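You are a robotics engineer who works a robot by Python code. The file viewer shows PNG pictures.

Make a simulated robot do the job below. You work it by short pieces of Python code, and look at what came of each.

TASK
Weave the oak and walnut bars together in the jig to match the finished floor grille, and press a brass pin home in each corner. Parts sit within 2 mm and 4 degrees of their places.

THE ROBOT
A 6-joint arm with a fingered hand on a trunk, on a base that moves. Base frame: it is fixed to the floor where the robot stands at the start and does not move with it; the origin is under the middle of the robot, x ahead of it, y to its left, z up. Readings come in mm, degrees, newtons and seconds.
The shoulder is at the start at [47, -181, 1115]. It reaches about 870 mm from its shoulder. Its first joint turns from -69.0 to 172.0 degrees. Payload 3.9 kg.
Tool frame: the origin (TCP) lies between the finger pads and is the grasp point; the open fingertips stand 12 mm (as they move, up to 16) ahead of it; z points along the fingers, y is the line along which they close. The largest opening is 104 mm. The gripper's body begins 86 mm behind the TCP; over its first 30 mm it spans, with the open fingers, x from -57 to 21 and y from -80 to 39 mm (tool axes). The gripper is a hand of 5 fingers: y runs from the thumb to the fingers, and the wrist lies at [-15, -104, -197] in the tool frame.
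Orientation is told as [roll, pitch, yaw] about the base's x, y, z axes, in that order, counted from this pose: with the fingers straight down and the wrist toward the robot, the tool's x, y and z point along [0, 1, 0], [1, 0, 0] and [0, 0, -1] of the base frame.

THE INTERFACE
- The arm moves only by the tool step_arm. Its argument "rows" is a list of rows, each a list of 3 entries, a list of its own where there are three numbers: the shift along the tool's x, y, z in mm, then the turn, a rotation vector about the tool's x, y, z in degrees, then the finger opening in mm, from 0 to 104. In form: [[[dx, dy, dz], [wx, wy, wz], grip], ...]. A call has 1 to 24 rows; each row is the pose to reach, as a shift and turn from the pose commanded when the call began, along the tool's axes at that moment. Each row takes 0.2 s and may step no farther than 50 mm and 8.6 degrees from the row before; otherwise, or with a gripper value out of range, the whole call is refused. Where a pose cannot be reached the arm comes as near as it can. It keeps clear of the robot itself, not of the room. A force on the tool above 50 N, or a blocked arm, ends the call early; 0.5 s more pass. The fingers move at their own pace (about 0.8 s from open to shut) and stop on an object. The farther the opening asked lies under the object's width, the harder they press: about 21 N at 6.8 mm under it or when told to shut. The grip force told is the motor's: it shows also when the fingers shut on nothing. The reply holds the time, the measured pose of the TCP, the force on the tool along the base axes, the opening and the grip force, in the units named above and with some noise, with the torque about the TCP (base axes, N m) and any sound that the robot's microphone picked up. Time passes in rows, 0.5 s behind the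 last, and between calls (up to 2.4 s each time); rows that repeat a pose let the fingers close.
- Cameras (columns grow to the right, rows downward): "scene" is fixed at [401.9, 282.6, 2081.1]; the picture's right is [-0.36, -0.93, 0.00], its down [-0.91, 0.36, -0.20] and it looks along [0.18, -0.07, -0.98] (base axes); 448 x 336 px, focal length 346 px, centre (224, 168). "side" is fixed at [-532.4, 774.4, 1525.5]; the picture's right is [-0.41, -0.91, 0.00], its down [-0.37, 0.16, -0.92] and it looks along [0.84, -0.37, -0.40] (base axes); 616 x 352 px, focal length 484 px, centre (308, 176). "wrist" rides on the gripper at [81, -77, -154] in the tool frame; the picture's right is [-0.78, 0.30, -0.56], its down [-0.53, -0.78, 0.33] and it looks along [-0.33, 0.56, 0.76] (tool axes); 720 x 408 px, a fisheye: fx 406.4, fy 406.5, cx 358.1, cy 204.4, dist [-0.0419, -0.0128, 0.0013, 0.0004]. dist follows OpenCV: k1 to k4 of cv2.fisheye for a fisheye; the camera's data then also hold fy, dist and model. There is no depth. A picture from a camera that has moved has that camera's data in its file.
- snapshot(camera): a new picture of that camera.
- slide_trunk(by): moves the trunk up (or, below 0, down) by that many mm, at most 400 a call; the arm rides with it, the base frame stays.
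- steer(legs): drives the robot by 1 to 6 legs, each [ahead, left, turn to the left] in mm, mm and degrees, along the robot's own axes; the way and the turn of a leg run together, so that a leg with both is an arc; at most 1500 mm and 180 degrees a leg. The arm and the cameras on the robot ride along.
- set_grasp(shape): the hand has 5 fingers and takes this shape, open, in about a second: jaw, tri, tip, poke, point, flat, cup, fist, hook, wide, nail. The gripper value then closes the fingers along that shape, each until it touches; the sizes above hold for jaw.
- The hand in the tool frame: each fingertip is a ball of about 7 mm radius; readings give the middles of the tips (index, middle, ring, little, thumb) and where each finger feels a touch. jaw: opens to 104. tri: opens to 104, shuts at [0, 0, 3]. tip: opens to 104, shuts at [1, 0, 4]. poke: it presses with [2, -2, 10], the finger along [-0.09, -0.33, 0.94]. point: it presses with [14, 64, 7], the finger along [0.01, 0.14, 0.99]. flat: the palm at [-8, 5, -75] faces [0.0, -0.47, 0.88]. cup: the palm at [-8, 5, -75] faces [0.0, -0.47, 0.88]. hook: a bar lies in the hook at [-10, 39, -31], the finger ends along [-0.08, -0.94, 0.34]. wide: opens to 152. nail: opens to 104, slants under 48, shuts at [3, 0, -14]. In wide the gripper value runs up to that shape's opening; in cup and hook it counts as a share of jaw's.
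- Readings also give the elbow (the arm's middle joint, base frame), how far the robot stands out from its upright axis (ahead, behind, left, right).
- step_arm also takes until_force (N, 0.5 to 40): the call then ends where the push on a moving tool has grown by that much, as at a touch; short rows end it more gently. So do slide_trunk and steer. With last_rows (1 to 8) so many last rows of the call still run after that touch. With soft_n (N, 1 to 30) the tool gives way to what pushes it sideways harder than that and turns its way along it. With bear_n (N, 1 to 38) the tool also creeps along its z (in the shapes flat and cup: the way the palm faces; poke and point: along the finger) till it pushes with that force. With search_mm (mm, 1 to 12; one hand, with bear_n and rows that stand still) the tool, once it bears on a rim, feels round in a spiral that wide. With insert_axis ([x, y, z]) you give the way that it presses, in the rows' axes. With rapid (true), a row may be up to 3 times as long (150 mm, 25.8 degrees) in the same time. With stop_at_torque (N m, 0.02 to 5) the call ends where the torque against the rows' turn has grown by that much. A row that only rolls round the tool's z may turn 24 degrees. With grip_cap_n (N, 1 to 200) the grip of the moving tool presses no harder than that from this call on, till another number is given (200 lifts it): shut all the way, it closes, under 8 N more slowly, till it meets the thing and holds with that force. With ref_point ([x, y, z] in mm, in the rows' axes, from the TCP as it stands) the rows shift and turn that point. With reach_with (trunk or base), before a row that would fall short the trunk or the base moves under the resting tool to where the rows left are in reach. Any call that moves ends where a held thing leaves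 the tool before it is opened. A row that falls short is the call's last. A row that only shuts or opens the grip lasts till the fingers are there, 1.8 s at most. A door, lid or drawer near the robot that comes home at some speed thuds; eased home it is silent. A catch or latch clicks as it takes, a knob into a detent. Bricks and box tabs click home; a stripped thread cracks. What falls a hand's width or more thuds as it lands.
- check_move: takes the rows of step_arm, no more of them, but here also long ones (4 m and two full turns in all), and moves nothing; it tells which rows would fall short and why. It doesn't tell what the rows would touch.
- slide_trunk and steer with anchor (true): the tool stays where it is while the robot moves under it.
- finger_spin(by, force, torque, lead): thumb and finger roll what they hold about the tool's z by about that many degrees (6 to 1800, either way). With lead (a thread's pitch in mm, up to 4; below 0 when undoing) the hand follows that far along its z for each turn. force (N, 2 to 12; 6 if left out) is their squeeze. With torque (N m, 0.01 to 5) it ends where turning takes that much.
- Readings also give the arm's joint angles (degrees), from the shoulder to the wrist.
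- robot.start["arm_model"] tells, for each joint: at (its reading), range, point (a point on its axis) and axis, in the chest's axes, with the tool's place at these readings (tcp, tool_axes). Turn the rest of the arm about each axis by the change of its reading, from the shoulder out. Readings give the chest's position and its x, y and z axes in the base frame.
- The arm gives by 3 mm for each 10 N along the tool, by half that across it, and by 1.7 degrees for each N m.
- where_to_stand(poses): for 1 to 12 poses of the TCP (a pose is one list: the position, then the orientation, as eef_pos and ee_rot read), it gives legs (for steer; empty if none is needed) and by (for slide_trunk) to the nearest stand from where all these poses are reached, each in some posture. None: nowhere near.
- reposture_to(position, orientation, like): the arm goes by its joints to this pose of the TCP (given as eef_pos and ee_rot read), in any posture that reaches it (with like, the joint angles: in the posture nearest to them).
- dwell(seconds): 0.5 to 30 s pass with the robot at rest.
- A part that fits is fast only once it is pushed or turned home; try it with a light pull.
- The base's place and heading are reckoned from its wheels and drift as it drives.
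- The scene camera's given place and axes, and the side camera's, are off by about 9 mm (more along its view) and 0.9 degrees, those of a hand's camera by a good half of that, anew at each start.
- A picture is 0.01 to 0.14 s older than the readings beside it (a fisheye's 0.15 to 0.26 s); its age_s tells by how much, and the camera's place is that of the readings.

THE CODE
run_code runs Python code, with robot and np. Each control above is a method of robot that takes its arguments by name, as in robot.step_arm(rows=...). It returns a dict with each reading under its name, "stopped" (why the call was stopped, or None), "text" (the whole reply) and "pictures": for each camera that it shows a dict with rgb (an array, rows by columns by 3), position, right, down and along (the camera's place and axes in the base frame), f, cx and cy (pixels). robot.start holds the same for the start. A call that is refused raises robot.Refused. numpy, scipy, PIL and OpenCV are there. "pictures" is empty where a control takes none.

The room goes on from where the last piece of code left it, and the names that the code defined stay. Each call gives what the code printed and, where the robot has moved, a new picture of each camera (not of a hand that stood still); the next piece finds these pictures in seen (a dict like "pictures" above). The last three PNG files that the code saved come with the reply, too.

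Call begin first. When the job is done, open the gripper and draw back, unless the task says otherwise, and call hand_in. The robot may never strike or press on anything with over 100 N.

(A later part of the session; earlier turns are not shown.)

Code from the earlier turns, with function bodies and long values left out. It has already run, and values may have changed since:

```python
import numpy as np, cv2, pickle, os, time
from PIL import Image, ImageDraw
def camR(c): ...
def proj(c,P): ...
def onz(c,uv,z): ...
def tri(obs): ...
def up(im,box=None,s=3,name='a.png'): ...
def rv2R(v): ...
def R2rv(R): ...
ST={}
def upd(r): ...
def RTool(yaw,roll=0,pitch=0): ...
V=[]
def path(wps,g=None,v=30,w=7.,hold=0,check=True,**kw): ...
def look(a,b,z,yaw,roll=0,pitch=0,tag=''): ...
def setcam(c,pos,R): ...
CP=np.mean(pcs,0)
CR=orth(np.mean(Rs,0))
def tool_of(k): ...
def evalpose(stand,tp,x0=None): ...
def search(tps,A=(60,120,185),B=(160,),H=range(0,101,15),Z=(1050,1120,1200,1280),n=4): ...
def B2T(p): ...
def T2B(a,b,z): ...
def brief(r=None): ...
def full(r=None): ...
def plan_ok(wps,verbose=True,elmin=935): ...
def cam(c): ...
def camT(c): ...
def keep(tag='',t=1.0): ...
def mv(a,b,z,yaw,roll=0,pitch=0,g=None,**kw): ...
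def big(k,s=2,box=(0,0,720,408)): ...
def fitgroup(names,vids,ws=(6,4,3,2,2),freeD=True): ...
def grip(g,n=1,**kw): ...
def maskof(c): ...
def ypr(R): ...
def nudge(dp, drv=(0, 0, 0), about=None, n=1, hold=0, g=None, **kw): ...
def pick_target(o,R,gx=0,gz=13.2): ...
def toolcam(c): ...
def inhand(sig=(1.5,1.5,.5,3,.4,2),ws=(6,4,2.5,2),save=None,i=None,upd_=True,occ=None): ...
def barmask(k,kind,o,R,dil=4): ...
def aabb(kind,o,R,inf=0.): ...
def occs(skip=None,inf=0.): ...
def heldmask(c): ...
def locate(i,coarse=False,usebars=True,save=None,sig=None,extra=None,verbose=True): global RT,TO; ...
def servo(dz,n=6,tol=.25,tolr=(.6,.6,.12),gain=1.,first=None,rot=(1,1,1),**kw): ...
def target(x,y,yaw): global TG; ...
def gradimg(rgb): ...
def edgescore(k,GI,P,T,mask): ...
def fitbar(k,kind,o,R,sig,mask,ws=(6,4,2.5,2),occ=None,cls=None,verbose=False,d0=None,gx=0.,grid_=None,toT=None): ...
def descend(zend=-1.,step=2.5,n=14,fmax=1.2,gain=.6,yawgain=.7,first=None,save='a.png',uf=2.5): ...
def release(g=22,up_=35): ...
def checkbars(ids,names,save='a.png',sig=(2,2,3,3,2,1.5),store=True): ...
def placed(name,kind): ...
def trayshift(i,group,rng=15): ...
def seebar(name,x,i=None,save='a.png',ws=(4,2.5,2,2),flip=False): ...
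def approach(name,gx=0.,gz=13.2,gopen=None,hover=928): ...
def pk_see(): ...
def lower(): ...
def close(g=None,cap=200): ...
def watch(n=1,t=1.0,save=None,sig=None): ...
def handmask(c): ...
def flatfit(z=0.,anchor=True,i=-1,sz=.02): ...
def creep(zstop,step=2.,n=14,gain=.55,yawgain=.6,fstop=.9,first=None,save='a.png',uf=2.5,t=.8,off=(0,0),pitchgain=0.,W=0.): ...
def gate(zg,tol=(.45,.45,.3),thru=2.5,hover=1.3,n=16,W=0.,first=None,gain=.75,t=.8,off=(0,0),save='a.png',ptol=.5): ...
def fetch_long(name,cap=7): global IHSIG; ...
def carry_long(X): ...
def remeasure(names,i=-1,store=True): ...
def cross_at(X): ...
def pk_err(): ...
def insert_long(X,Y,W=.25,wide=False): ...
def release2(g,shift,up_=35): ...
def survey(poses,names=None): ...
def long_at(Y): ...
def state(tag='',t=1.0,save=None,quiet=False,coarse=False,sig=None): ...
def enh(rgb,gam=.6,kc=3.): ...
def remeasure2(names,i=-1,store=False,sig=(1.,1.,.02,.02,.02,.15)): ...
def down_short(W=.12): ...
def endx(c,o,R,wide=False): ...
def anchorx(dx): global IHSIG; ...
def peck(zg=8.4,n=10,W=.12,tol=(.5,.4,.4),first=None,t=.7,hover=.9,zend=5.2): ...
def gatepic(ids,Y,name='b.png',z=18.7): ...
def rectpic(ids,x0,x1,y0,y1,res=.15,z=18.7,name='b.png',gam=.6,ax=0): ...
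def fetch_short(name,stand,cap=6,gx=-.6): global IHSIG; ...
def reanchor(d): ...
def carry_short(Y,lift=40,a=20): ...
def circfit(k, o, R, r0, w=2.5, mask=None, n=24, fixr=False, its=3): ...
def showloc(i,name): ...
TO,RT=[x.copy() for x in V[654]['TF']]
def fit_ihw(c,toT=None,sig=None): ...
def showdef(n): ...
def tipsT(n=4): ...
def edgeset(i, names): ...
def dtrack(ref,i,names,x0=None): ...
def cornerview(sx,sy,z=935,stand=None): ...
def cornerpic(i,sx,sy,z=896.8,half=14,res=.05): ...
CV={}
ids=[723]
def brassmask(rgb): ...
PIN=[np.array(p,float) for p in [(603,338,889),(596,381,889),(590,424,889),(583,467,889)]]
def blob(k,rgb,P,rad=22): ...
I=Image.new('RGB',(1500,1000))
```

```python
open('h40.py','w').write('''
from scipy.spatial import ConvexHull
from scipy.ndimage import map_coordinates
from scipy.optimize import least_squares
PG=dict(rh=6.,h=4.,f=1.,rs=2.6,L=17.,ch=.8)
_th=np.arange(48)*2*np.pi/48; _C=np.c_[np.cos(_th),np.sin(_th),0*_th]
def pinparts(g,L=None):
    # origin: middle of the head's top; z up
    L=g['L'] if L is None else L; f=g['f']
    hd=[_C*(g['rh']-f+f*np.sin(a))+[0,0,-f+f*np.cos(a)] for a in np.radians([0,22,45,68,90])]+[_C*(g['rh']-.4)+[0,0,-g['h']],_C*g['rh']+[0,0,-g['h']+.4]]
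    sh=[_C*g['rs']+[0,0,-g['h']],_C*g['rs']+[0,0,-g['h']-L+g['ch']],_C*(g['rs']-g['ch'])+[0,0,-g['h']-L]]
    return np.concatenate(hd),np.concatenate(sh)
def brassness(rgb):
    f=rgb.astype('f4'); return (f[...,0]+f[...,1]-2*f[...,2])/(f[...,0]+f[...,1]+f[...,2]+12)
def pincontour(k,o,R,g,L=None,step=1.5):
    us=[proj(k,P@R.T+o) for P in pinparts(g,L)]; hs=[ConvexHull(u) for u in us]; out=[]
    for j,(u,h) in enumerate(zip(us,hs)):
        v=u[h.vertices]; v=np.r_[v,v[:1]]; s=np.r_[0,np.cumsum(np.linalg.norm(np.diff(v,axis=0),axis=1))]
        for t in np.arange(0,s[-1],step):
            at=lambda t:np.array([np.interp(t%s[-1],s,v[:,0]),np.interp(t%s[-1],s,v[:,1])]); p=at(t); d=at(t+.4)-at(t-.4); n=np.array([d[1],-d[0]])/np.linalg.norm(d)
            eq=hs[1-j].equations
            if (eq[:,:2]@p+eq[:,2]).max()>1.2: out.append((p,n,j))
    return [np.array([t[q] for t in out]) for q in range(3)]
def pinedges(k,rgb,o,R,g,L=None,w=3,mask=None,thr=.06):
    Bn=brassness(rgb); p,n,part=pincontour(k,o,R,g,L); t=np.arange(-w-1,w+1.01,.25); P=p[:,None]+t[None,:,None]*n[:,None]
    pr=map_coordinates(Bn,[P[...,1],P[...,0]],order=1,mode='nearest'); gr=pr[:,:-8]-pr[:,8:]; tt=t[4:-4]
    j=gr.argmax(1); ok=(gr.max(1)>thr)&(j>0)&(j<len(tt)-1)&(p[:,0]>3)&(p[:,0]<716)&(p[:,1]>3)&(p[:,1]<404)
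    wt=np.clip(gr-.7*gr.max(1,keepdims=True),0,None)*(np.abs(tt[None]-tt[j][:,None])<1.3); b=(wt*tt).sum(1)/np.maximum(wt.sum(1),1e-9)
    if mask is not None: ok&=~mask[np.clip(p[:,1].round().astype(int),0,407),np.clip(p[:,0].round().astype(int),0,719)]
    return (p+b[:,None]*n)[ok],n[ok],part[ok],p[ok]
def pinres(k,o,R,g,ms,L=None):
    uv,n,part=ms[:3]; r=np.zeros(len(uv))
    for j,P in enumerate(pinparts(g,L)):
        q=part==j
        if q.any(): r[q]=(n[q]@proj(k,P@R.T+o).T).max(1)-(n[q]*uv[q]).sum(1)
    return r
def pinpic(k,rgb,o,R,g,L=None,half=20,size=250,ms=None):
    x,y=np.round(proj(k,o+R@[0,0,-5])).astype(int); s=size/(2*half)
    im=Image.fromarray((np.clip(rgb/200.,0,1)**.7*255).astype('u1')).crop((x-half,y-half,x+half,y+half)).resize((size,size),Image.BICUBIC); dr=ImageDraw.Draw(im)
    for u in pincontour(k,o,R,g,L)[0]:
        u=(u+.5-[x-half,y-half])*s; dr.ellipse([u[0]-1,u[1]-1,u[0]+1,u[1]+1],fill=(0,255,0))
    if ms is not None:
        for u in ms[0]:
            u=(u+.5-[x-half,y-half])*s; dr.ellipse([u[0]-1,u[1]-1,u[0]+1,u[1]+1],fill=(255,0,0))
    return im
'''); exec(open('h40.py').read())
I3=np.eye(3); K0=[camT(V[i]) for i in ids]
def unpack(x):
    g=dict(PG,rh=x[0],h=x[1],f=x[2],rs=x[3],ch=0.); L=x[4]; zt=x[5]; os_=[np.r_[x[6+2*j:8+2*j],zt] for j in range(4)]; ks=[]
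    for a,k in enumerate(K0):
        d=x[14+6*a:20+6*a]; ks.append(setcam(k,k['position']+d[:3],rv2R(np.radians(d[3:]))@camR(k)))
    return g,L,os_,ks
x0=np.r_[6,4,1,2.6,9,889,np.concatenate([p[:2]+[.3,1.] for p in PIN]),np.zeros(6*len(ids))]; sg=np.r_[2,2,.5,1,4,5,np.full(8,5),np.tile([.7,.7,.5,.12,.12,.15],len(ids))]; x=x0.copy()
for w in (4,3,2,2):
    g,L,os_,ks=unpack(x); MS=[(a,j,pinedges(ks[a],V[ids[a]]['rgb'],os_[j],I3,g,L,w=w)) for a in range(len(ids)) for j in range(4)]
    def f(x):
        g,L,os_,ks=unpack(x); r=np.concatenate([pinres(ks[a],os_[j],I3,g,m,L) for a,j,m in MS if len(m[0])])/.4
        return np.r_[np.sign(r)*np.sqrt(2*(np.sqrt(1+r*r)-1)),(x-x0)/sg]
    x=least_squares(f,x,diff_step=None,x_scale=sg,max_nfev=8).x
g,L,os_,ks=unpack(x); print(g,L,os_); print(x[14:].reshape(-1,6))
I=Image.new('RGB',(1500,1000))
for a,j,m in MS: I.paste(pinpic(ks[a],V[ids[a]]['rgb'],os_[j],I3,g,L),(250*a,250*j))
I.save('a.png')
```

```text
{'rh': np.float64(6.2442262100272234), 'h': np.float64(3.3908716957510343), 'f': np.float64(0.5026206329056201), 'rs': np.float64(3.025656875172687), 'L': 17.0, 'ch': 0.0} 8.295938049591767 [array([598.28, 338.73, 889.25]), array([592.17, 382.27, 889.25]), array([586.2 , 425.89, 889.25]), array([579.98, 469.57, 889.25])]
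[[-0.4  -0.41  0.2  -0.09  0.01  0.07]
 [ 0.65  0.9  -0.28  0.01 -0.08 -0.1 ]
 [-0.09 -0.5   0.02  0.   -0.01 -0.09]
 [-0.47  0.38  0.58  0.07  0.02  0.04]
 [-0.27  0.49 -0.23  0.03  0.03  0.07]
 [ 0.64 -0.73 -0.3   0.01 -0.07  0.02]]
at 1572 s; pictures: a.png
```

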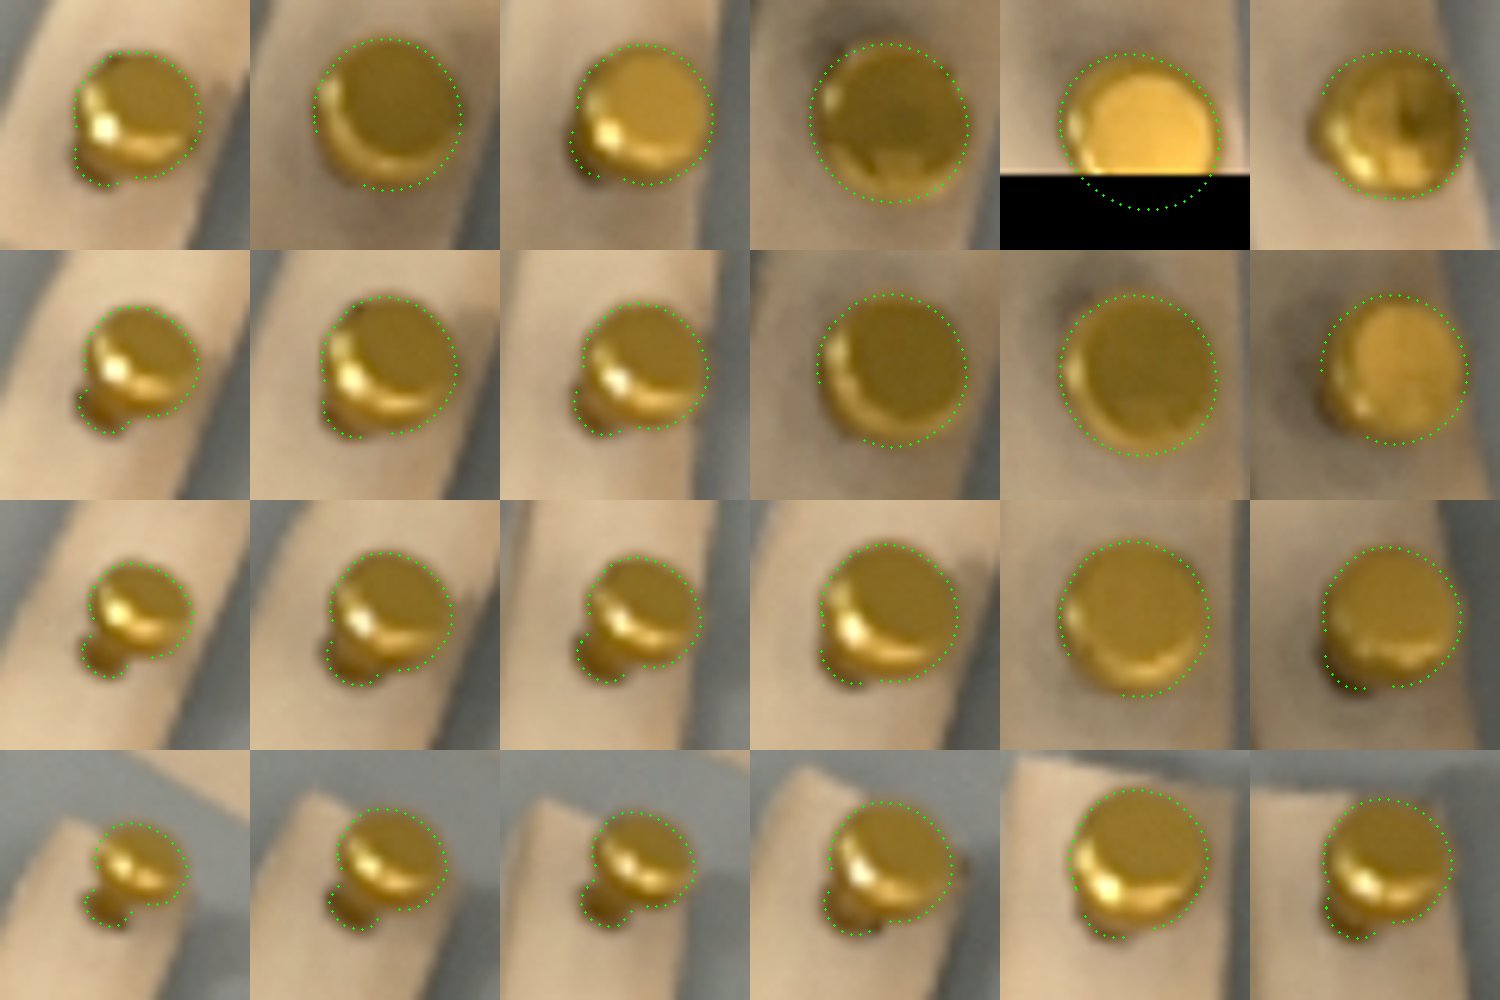

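```python
PG.update(rh=6.2,h=3.6,f=.6,rs=2.9,L=18.,ch=.6); PIN=[o.copy() for o in os_]
W=np.array([c.get('w',99) for c in V]); TP=np.array([c['tips'] if 'tips' in c else np.full((5,3),np.nan) for c in V])
for lo,hi in [(4,7),(7,10),(10,14),(14,20),(20,24),(24,30)]:
    q=(W>=lo)&(W<hi)&(TP[:,1,2]<-40)
    if q.sum(): print(lo,hi,q.sum(),'index',TP[q,0].mean(0),TP[q,0].std(0),'thumb',TP[q,4].mean(0),TP[q,4].std(0))
HOLE={(sx,sy):np.array([656+73*sx+.7,67+128*sy+(.6 if sy>0 else -.3),896.8]) for sx in(-1,1) for sy in(-1,1)}
for st in [(25,128,44,1240),(-20,100,50,1240),(-20,60,58,1240),(-30,90,44,1240)]:
    print(st,[round(evalpose(st,(p[0],p[1],z,88))[0]) for p in PIN+list(HOLE.values()) for z in (p[2],940)])
```

```text
4 7 133 index [1.27 8.02 3.92] [0.62 0.65 0.39] thumb [  0.15 -10.23   2.93] [0.56 0.67 0.63]
7 10 101 index [1.68 7.78 2.8 ] [0.87 1.35 1.65] thumb [  0.61 -10.43   2.13] [1.02 0.89 1.85]
10 14 29 index [ 0.99 12.78  4.28] [0.53 1.43 0.5 ] thumb [  0.3  -13.92   2.8 ] [0.69 1.34 0.35]
14 20 146 index [-0.02 16.8   3.85] [0.76 1.1  0.24] thumb [  0.06 -17.16   3.12] [0.5  0.74 0.45]
20 24 46 index [ 0.19 18.48  4.09] [0.45 1.2  0.48] thumb [ -0.28 -19.5    2.93] [0.31 0.68 0.38]
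24 30 36 index [ 0.22 20.28  3.67] [0.68 1.21 2.95] thumb [  0.11 -21.34   2.49] [0.62 1.08 3.15]
(25, 128, 44, 1240) [23, 17, 20, 17, 18, 20, 18, 21, -99, -99, 28, 20, -3, -5, 26, 23]
(-20, 100, 50, 1240) [29, 23, 30, 23, 32, 26, 30, 30, -99, -99, 26, 17, -28, -17, -2, 6]
(-20, 60, 58, 1240) [33, 27, 33, 27, 35, 29, 31, 33, -99, -99, 4, -21, -15, -21, 5, 9]
(-30, 90, 44, 1240) [29, 23, 31, 26, 23, 27, -10, 9, -99, -99, 28, 24, -99, -99, -99, -99]
at 1572 s; pictures: none, as the robot has not moved
```

```python
open('h41.py','w').write('''
PC=np.array([.6,-.8,3.5]); PITCH=-2.6
def fitpin(k,rgb,o,R,L,free,sig,mask=None,ws=(5,3,2,2)):
    # free: indices of (x,y,z,rx,ry) in the frame of k
    d=np.zeros(5); sig=np.array(sig,float); free=list(free)
    def pose(d): return o+d[:3],rv2R(np.radians([d[3],d[4],0]))@R
    for w in ws:
        ms=pinedges(k,rgb,*pose(d),PG,L,w=w,mask=mask)
        if len(ms[0])<8: return None
        def f(x):
            e=np.zeros(5); e[free]=x; r=pinres(k,*pose(e),PG,ms,L)/(.4 if w<4 else 1.)
            return np.r_[np.sign(r)*np.sqrt(2*np.log1p(r*r/2)),x/sig]
        d[free]=least_squares(f,d[free],diff_step=None,max_nfev=15).x
    r=pinres(k,*pose(d),PG,ms,L); return pose(d)+(ms,np.mean(np.abs(r)<.6))
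def seepin(j,name=None,t=.8):
    i=keep('pin',t); k=camT(V[i]); rgb=V[i]['rgb']; o=PIN[j].copy()
    b=blob(k,rgb,o-[0,0,3],rad=25)
    if b is not None and b[2]>250: o[:2]=onz(k,b[1],o[2]-3)[:2]
    o,R,ms,inl=fitpin(k,rgb,o,np.eye(3),8.3,(0,1),(4,4)); PIN[j]=o
    pc=B2T(ST['p']+ST['R']@PC); print('pin',j,o,'n',len(ms[0]),round(inl,2),'pinch-pin',pc-(o-[0,0,2.1]))
    if name: pinpic(k,rgb,o,R,PG,8.3,half=60,size=720,ms=ms).save(name)
    return o
def overpin(j,dz,yaw=88,**kw):
    R=RTool(yaw,0,PITCH); p=T2B(*(PIN[j]+[0,0,dz-2.1]))-R@PC
    if not plan_ok([(p,R)]): raise RuntimeError('plan')
    return path([(p,R)],**kw)
'''); exec(open('h41.py').read())
grip(26); overpin(0,35); overpin(0,14,v=8); seepin(0,'a.png'); overpin(0,12); seepin(0,'b.png'); brief()
```

```text
pin 0 [598.8  338.3  889.25] n 49 0.73 pinch-pin [-1.59 -0.77 13.72]
pin 0 [597.04 339.85 889.25] n 48 0.58 pinch-pin [ 1.29  0.01 13.02]
t 1576.7 T [598.96 340.48 903.7 ] rpy [ 0.1  -2.5  87.88] F [ 1.08 -0.02  0.2 ] M [ 0.01 -0.03  0.02] w 26.7 ff 0.0 stop None {'mean force': [0.05, 0.1, -0.14]}
at 1577 s; pictures: scene, wrist, side, a.png, b.png
```

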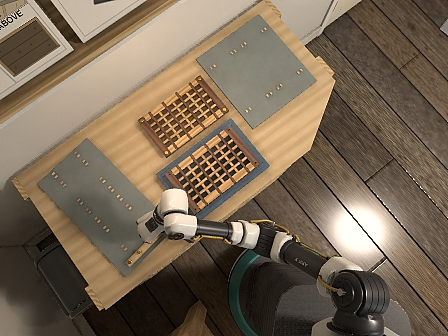

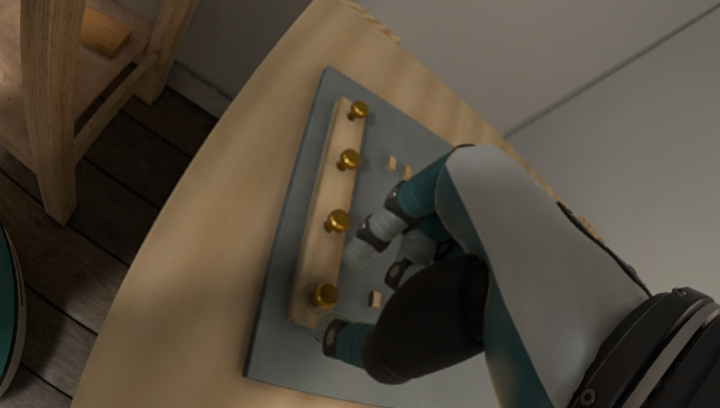

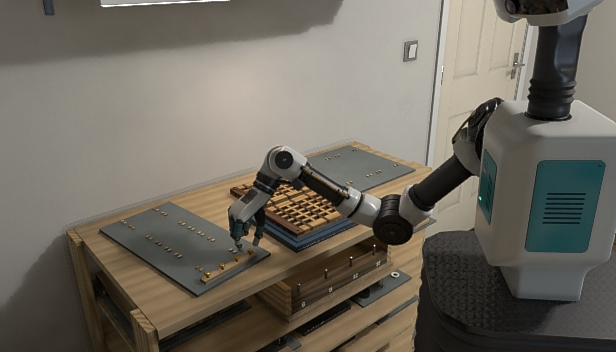

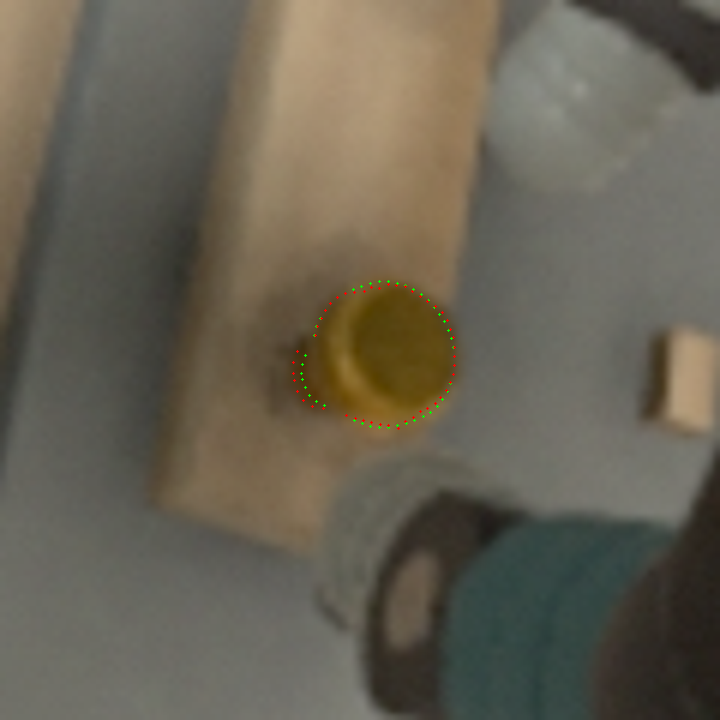

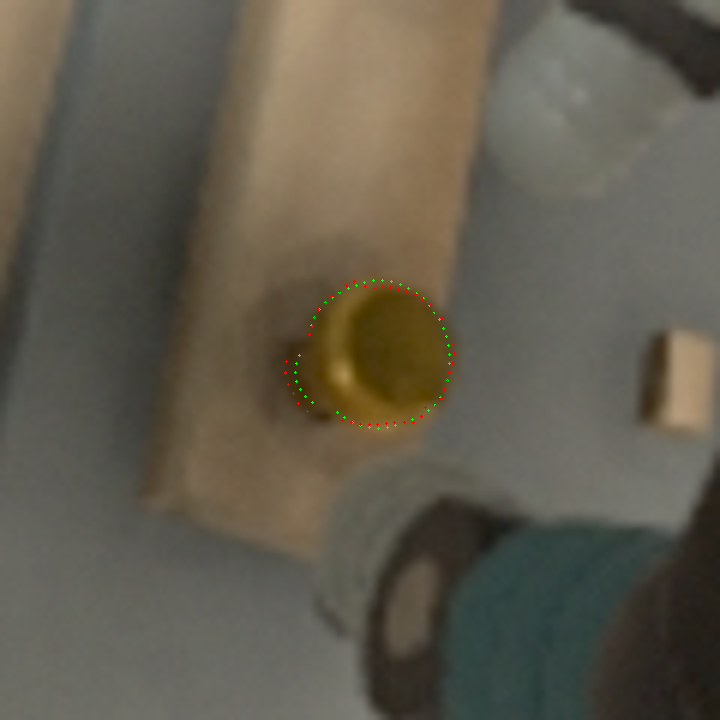

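```python
open('h42.py','w').write('''
def avgpose(n=4):
    ps=[];Rs=[];Fs=[]
    for _ in range(n):
        r=upd(robot.dwell(seconds=.5)); ps.append(ST['p']); Rs.append(ST['R']); Fs.append(r['mean force'])
    R=rv2R(np.mean([R2rv(R@Rs[0].T) for R in Rs],0))@Rs[0]; ST['p']=np.mean(ps,0); ST['R']=R; ST['F']=RT.T@np.mean(Fs,0)
    return ST['p'].copy(),R
def keepavg(tag='',n=3):
    p,R=avgpose(n); i=keep(tag,.5); p=(p*n+ST['p'])/(n+1); ST['p']=p; ST['R']=R
    c=V[i]; c['pa']=B2T(p); c['Ra']=RT.T@R; c['ka']=setcam({a:b for a,b in c.items() if a in('f','fy','cx','cy','dist','model')} if False else cam(c),c['pa']+c['Ra']@CP,c['Ra']@CR); return i
def seepin(j,name=None,n=3,usemask=False):
    i=keepavg('pin',n); k=V[i]['ka']; rgb=V[i]['rgb']; o=PIN[j].copy()
    b=blob(k,rgb,o-[0,0,3],rad=25)
    if b is not None and b[2]>250 and not usemask: o[:2]=onz(k,b[1],o[2]-3)[:2]
    o,R,ms,inl=fitpin(k,rgb,o,np.eye(3),8.3,(0,1),(4,4)); PIN[j]=o
    pc=V[i]['pa']+V[i]['Ra']@PC; e=pc-(o-[0,0,2.1]); print('pin',j,o,'n',len(ms[0]),round(inl,2),'pinch-pin',e)
    if name: pinpic(k,rgb,o,R,PG,8.3,half=60,size=720,ms=ms).save(name)
    return e
'''); exec(open('h42.py').read())
e=seepin(0); e=seepin(0); nudge(-e+[0,0,0.0],n=5,until_force=2,hold=1); e=seepin(0,'a.png',usemask=True); brief(); print(ST['r']['fingertips'])
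```

```text
pin 0 [597.06 339.73 889.25] n 48 0.69 pinch-pin [ 1.25  0.11 12.99]
pin 0 [597.03 339.73 889.25] n 49 0.67 pinch-pin [ 1.3   0.13 13.02]
pin 0 [596.66 339.45 889.25] n 50 0.66 pinch-pin [ 0.43 -0.21 -0.39]
t 1584.2 T [597.7  339.82 890.3 ] rpy [ 0.1  -2.5  87.88] F [-0.47 -0.34  0.6 ] M [-0.01 -0.01  0.02] w 26.7 ff 0.0 stop None {'mean force': [-0.49, 0.02, 0.39]}
[[-0.4, 20.1, 4.3], [-8.9, -2.6, -46.8], [-25.5, -7.0, -54.6], [-36.2, -7.6, -62.6], [0.1, -20.1, 2.7]]
at 1584 s; pictures: scene, wrist, side, a.png
```

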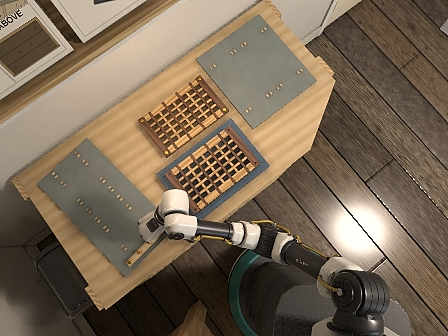

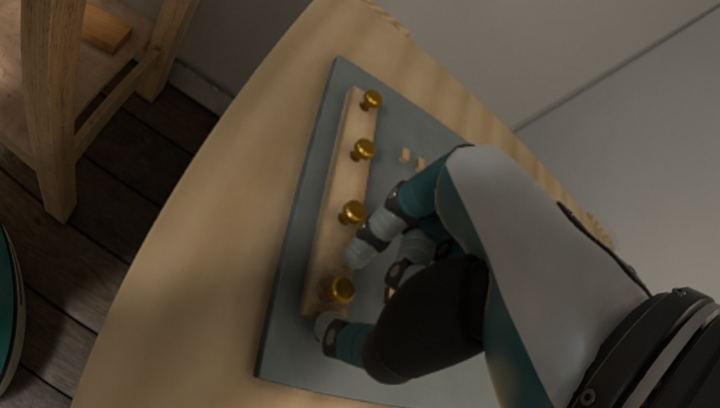

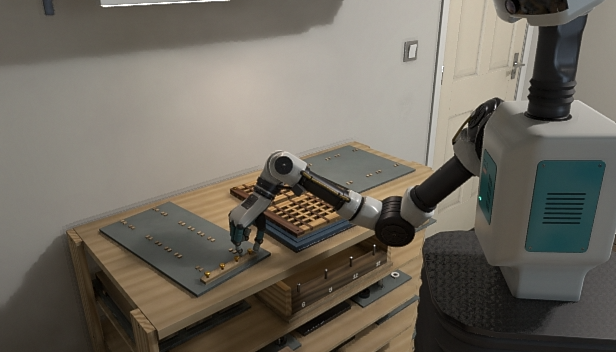

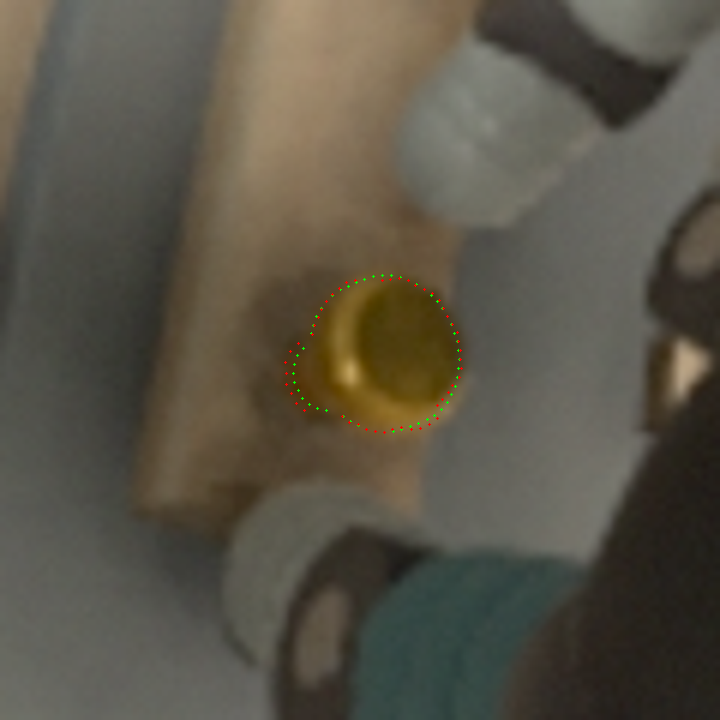

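```python
grip(17,n=2,grip_cap_n=6); r=grip(0,n=6,grip_cap_n=6); brief(r); i=keepavg('pinheld',2); brief(); print(ST['F'],ST['r']['fingertips'])
pinpic(V[i]['ka'],V[i]['rgb'],PIN[0],I3,PG,8.3,half=50,size=800).save('a.png')
```

```text
t 1587.7 T [598.13 340.07 890.2 ] rpy [ 0.   -2.3  87.78] F [ 0.58 -0.68  0.7 ] M [-0.   -0.01  0.02] w 6.5 ff 6.0 stop None {'mean force': [0.06, -0.35, 1.14], 'touch': [[0.6, 4.9, 4.0], None, None, None, [-0.7, -8.6, 4.5]]}
t 1589.3 T [598.   340.02 890.3 ] rpy [ 0.1  -2.5  87.78] F [-0.21 -1.    1.7 ] M [-0.   -0.01  0.02] w 6.1 ff 6.2 stop None {'mean force': [0.65, -1.23, 1.1], 'touch': [[0.9, 6.6, 5.1], None, None, None, [0.0, -9.0, 3.0]]}
[ 0.28 -1.36  0.92] [[1.7, 9.6, 4.3], [-8.9, -2.1, -59.0], [-26.1, -4.0, -66.2], [-36.9, -6.1, -70.2], [0.1, -12.7, 3.3]]
at 1589 s; pictures: scene, wrist, side, a.png
```

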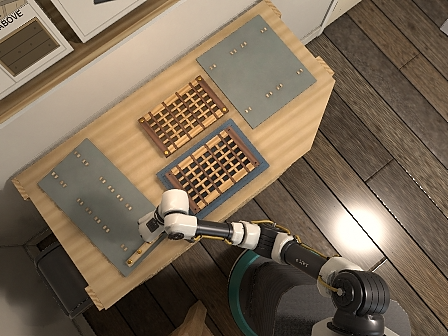

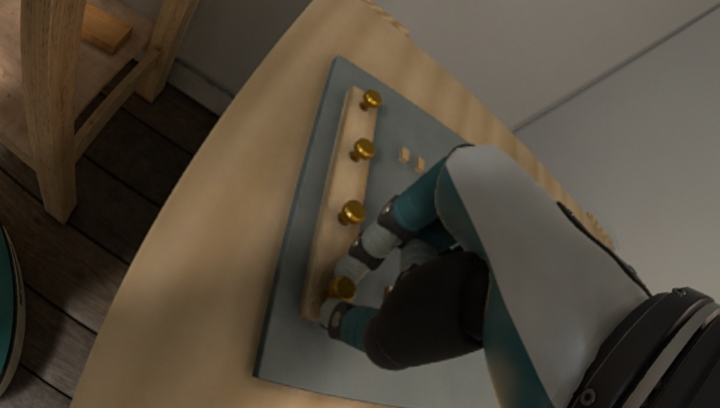

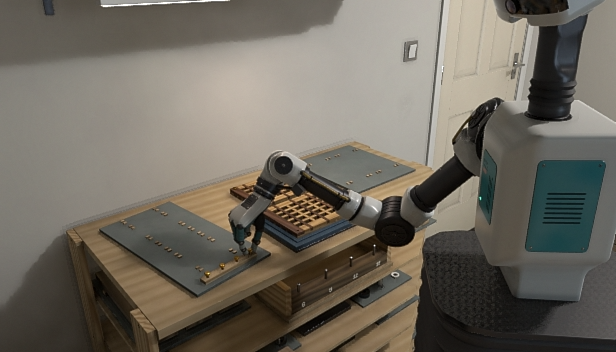

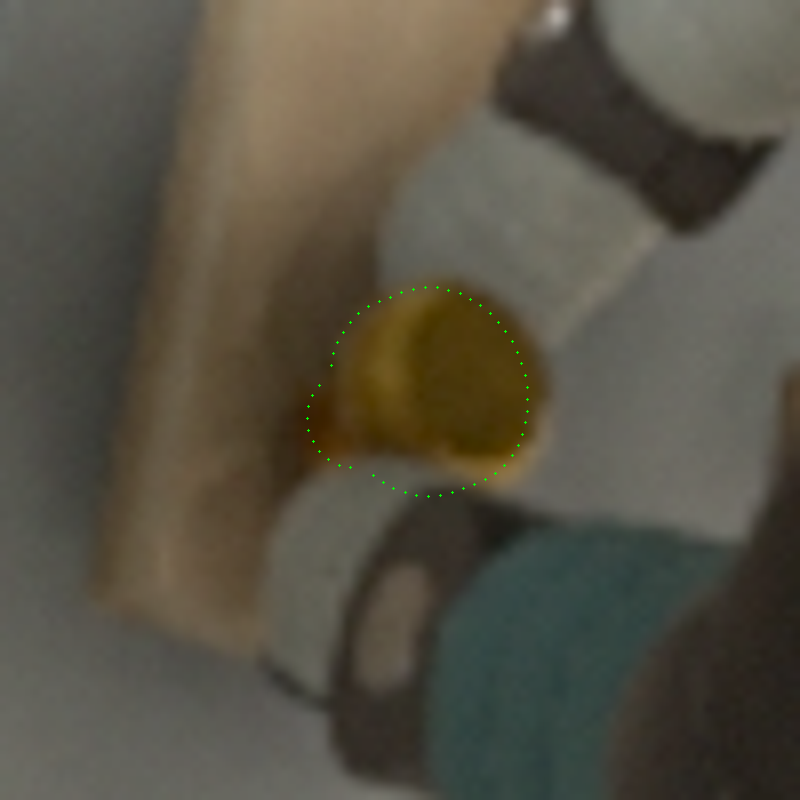

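```python
r=nudge([0,-.5,4],n=3,until_force=4); brief(r); r=nudge([0,0,14],n=5,until_force=4); brief(r); i=keepavg('pinheld',1); brief(); print(ST['F'],ST['r']['fingertips'])
up((np.clip(V[i]['rgb']/200.,0,1)**.7*255).astype('u1'),(290,240,390,340),8,'a.png')
```

```text
t 1590.2 T [598.94 339.95 893.4 ] rpy [ 0.   -2.5  87.78] F [ 0.45 -0.73  0.5 ] M [0. 0. 0.] w 5.6 ff 6.0 stop None {'touch': [[1.2, 5.7, 4.7], None, None, None, [0.4, -6.4, 2.8]]}
t 1591.7 T [598.2  341.02 907.8 ] rpy [ 0.   -2.5  87.78] F [-0.12 -0.28 -0.8 ] M [-0.04  0.02  0.02] w 5.9 ff 6.0 stop None {'touch': [[0.7, 6.1, 4.7], None, None, None, [0.6, -6.8, 2.1]]}
t 1592.7 T [598.22 340.79 907.4 ] rpy [ 0.1  -2.5  87.78] F [ 0.82  1.17 -0.9 ] M [-0.01  0.03  0.  ] w 5.9 ff 6.7 stop None {'mean force': [0.3, -0.13, 0.03], 'touch': [[1.2, 5.8, 3.8], None, None, None, [0.6, -7.6, 1.3]]}
[ 0.1  -0.2   0.12] [[1.7, 10.7, 4.2], [-8.9, -2.1, -59.0], [-26.1, -4.0, -66.2], [-36.9, -6.1, -70.2], [0.3, -12.1, 2.7]]
at 1593 s; pictures: scene, wrist, side, a.png
```

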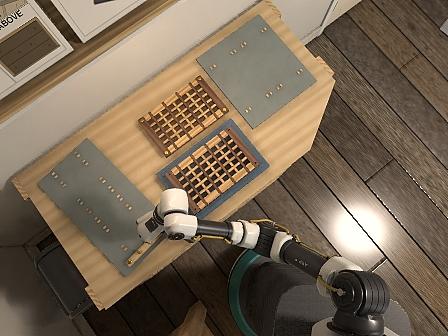

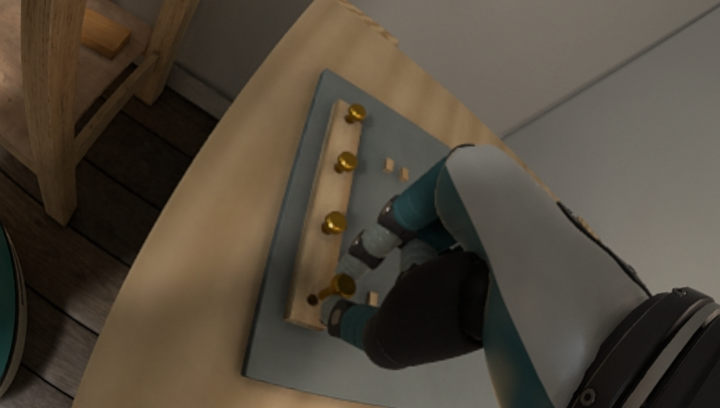

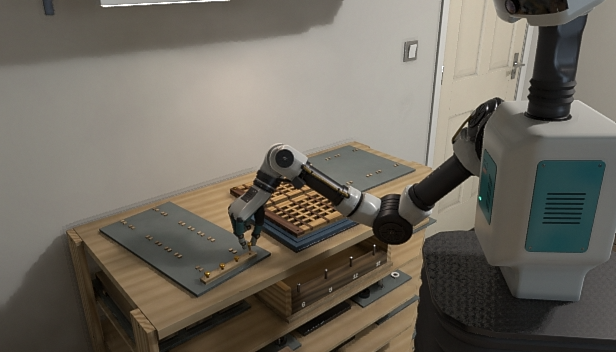

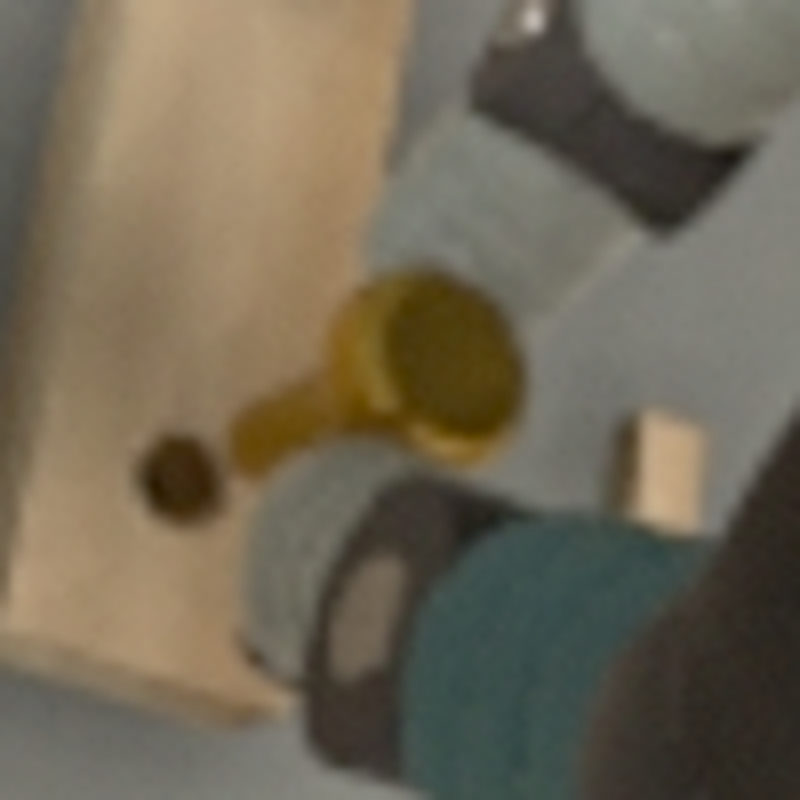

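```python
open('h43.py','w').write('''
def thumbmask(c):
    # the thumb as seen when it holds a pin's head
    m=np.zeros((408,720),'u1'); cv2.fillPoly(m,[np.array([[318,308],[321,300],[327,294],[335,292],[343,295],[350,299],[370,303],[370,340],[318,340]],'i4')],1); return m>0
def heldpin(i,L=None,name=None,o0=None,R0=None,sig=(2,2,.6,8,8),ws=(5,3,2,2)):
    c=V[i]; k=c['ka']; pc=c['pa']+c['Ra']@PC
    o=pc+[0,0,2.1] if o0 is None else c['pa']+c['Ra']@o0; R=np.eye(3) if R0 is None else c['Ra']@R0
    o,R,ms,inl=fitpin(k,c['rgb'],o,R,L,range(5),sig,mask=thumbmask(c),ws=ws)
    if name: pinpic(k,c['rgb'],o,R,PG,L,half=30,size=720,ms=ms).save(name)
    r=pinres(k,o,R,PG,ms,L)
    return o,R,inl,np.sqrt(np.mean(np.minimum(r*r,1))),len(r)
'''); exec(open('h43.py').read())
PG.update(rs=2.6,ch=1.,rh=6.1,h=4.)
for L in (15,17,19,21,23):
    o,R,inl,rms,n=heldpin(i,L,name='a.png' if L==17 else 'b.png' if L==21 else None); print(L,o-V[i]['pa'],np.degrees(R2rv(R)),round(inl,2),round(rms,3),n,'tip',o+R@[0,0,-4-L])
k=V[i]['ka']; print('hole',onz(k,np.array([290+180/8-.5,240+480/8-.5]),877.5))
```

```text
15 [-0.35  2.03 -1.19] [-8.37  3.47  0.  ] 0.94 0.335 47 tip [596.72 340.06 887.49]
17 [-0.29  2.03 -1.75] [-3.72 -0.38  0.  ] 0.94 0.334 48 tip [598.07 341.47 884.75]
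19 [-0.52  1.69 -1.69] [ 0.07 -3.51  0.  ] 0.94 0.333 47 tip [599.1  342.51 882.8 ]
21 [-0.64  1.64 -0.42] [-10.88   7.39   0.  ] 0.59 0.629 56 tip [594.38 337.73 882.69]
23 [-0.38  1.73 -0.77] [-9.09  6.77  0.  ] 0.77 0.489 57 tip [594.67 338.27 880.2 ]
hole [596.59 340.07 877.5 ]
at 1593 s; pictures: a.png, b.png
```

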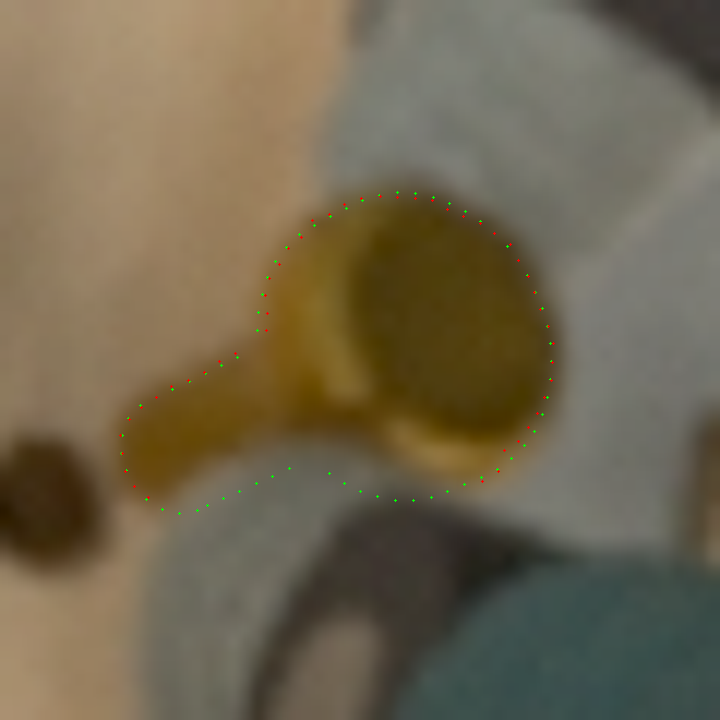

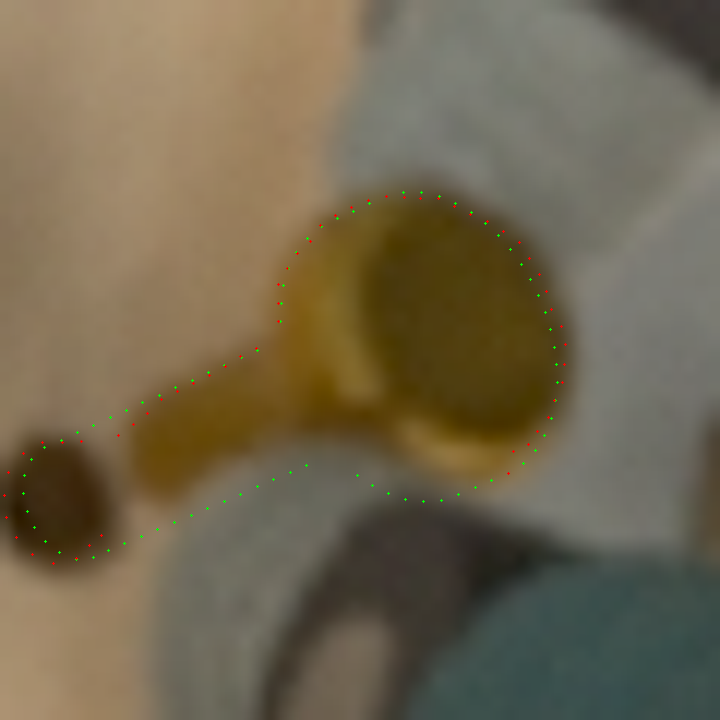

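```python
nudge([0,0,28],n=4)
H=HOLE[(-1,1)]; mv(H[0]-10,H[1]+40,938,88,0,PITCH,v=15); mv(H[0]+7,H[1]+3,926,88,0,PITCH,v=10)
i=keepavg('pinheld',2); k=locate(i,coarse=True,save='b.png'); brief()
for L in (15,17,19):
    o,R,inl,rms,n=heldpin(i,L,name='a.png' if L==17 else None); print(L,o-V[i]['pa'],np.degrees(R2rv(R)),round(inl,2),round(rms,3),n,'tip',o+R@[0,0,-4-L])
```

```text
locate 736 d [ 0.76 -0.53 -0.38  0.01  0.01  0.01] n 13 129 inl 0.92 sd [0.19 0.11 0.38 0.07]
t 1599.0 T [591.32 198.87 928.6 ] rpy [ 0.1  -2.4  87.79] F [-0.22 -0.01 -0.4 ] M [-0.03 -0.01 -0.01] w 7.1 ff 6.0 stop None {'mean force': [-0.25, 0.2, 0.12], 'touch': [[1.5, 4.8, 2.2], None, None, None, [0.8, -5.8, 1.8]]}
15 [ 0.92  3.4  -0.88] [-15.21   1.37   0.  ] 0.93 0.28 46 tip [591.08 197.77 909.39]
17 [ 0.89  3.51 -0.91] [-16.67   0.89   0.  ] 0.96 0.278 48 tip [591.18 196.85 907.58]
19 [ 1.    3.56 -1.36] [-13.81  -1.77   0.  ] 0.98 0.296 48 tip [592.32 197.43 904.91]
at 1599 s; pictures: scene, wrist, side, b.png, a.png
```

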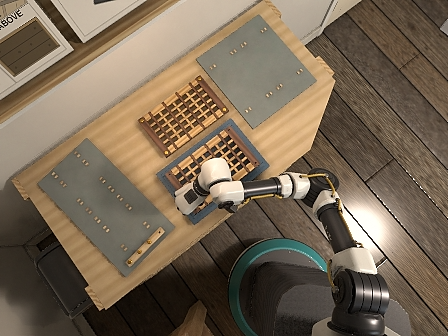

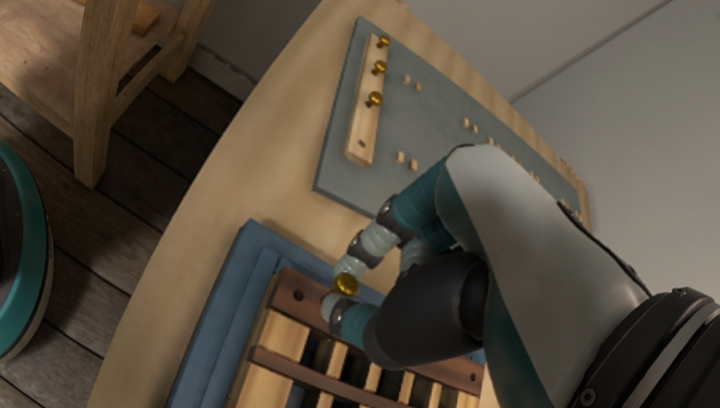

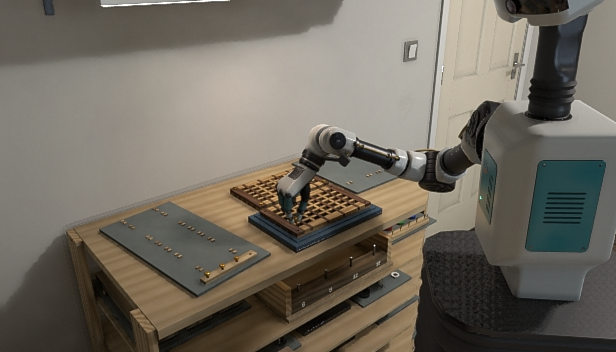

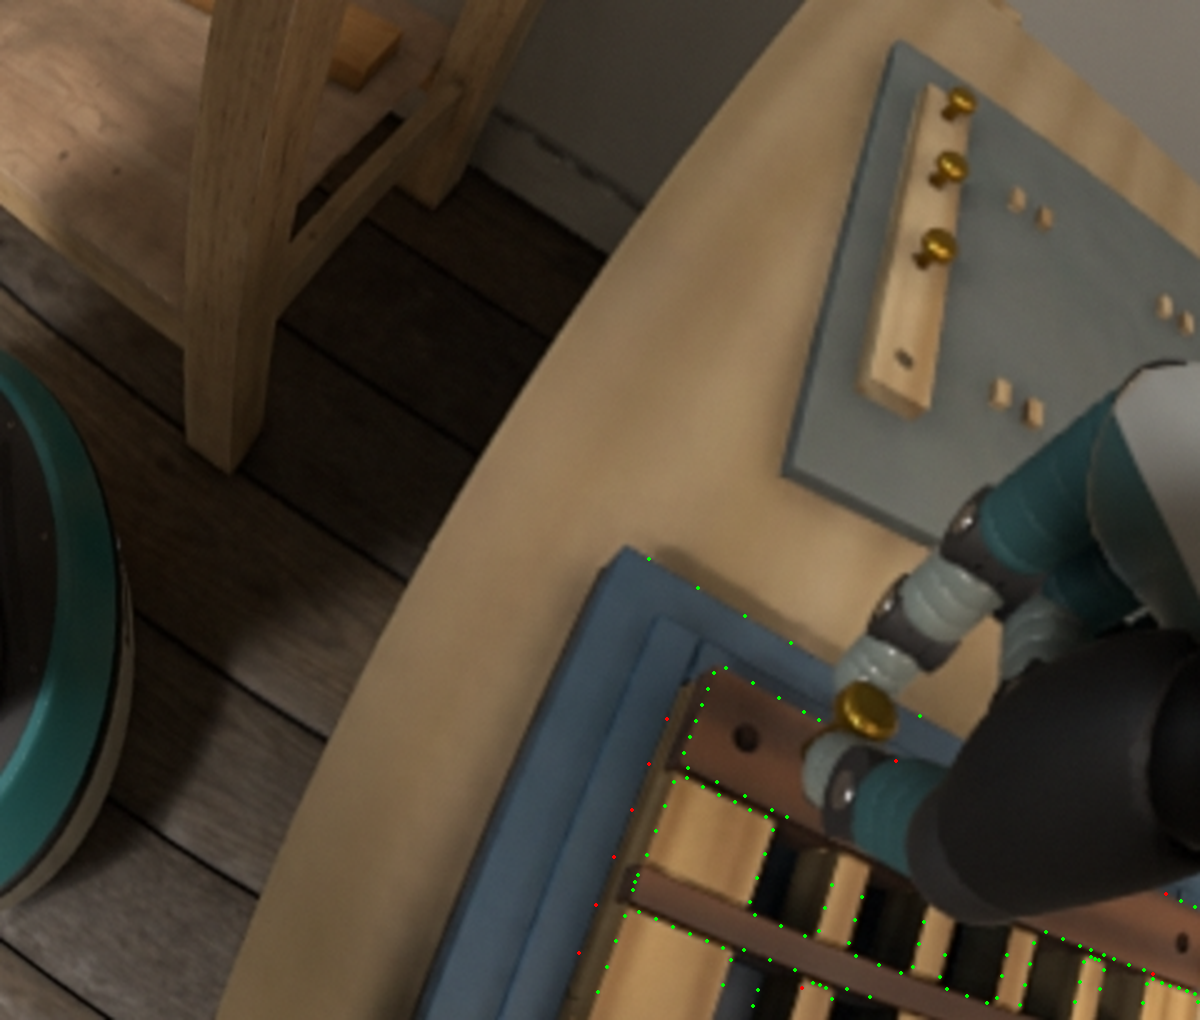

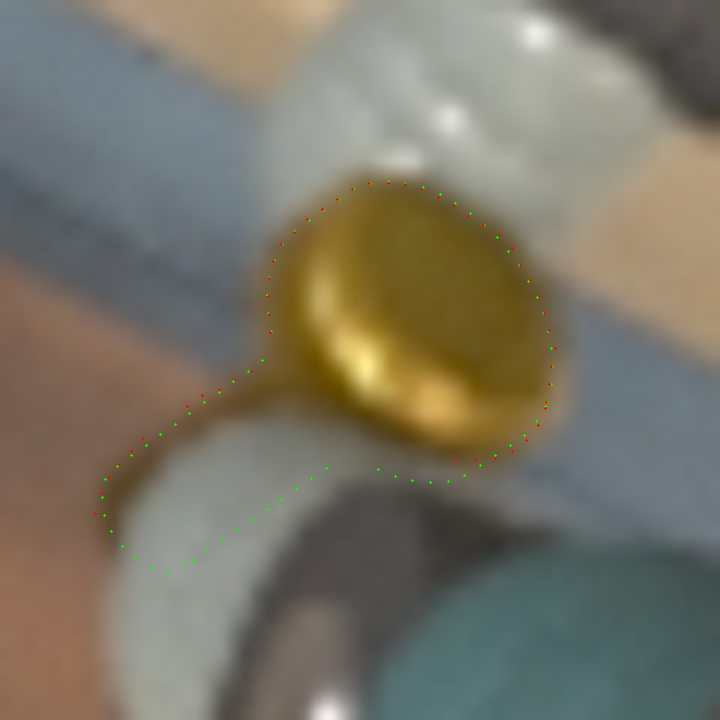

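```python
open('h44.py','w').write('''
PL=17.7; HP={}
def measpin(name=None,n=1,init=True,loc=True):
    i=keepavg('pinheld',n); c=V[i]
    if loc:
        k=locate(i,verbose=False)
        if c['inl']>.55:
            p,R=tool_of(k); c['pa']=p; c['Ra']=R; c['ka']=k; ST['p']=T2B(*p); ST['R']=RT@R
    o0,R0=(HP['o'],HP['R']) if init and 'o' in HP else (None,None)
    o,R,inl,rms,nn=heldpin(i,PL,name=name,o0=o0,R0=R0,sig=(1.5,1.5,.4,6,6))
    HP['o']=c['Ra'].T@(o-c['pa']); HP['R']=c['Ra'].T@R; tip=o+R@[0,0,-4-PL]; ax=R[:,2]
    HP.update(top=o,tip=tip,ax=ax,tool=c['pa'],Rt=c['Ra'])
    print(i,'tilt x,y',np.degrees([-np.arcsin(ax[1]),np.arcsin(ax[0])]),'tip-hole',tip-HP['H'],'top-tool',o-c['pa'],'inl',round(inl,2),nn,'loc',round(c.get('inl',0),2),'w',c['w'],'F',ST['F'])
    return i
def pinto(h,up_=1.,off=(0,0),n=None,**kw):
    # stand the pin upright (by the share up_) with its tip h over the hole
    ax=HP['ax']; rv=np.cross(ax,[0,0,1.]); rv=rv/max(np.linalg.norm(rv),1e-9)*np.degrees(np.arccos(ax[2]))*up_
    d=HP['H']+[off[0],off[1],h]-HP['tip']; n=n or int(max(2,np.ceil(np.linalg.norm(rv)/3),np.ceil(np.linalg.norm(d)/4)))
    return nudge(d,rv,about=B2T(ST['p'])+HP['tip']-HP['tool'],n=n,**kw)
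'''); exec(open('h44.py').read())
HP['H']=HOLE[(-1,1)].copy()
c=V[736]; k=dict(c['kT'],rgb=c['rgb']); print(circfit(k,HP['H'],I3,3.1))
o,R,inl,rms,n=heldpin(736,PL); HP['o']=c['Ra'].T@(o-c['pa']); HP['R']=c['Ra'].T@R
print(plan_ok([(T2B(HP['H'][0],HP['H'][1]-2,922),RTool(88,0,-19))]),plan_ok([(T2B(HP['H'][0],HP['H'][1]-2,908),RTool(88,0,-24))]))
measpin('b.png'); pinto(6); measpin('a.png'); brief()
```

```text
(array([-0.18,  0.21]), np.float64(3.090896221067553), 24, 24)
True True
737 tilt x,y [-15.38   1.9 ] tip-hole [ 9.02 -0.98  9.7 ] top-tool [ 0.41  3.18 -0.92] inl 0.88 51 loc 0.9 w 6.5 F [-0.06  0.19  0.1 ]
738 tilt x,y [-1.86  0.35] tip-hole [ 0.6  -1.8   4.78] top-tool [ 1.11  3.73 -0.04] inl 0.88 48 loc 0.86 w 7.4 F [-0.06 -0.01 -0.03]
t 1602.7 T [583.36 194.07 925.  ] rpy [ -1.2  -17.8   88.12] F [ 0.05  0.63 -0.3 ] M [-0.01  0.   -0.03] w 7.4 ff 6.1 stop None {'mean force': [-0.25, 0.11, 0.04], 'touch': [[1.1, 5.4, 1.2], None, None, None, [0.0, -6.0, 1.7]]}
at 1603 s; pictures: scene, wrist, side, b.png, a.png
```

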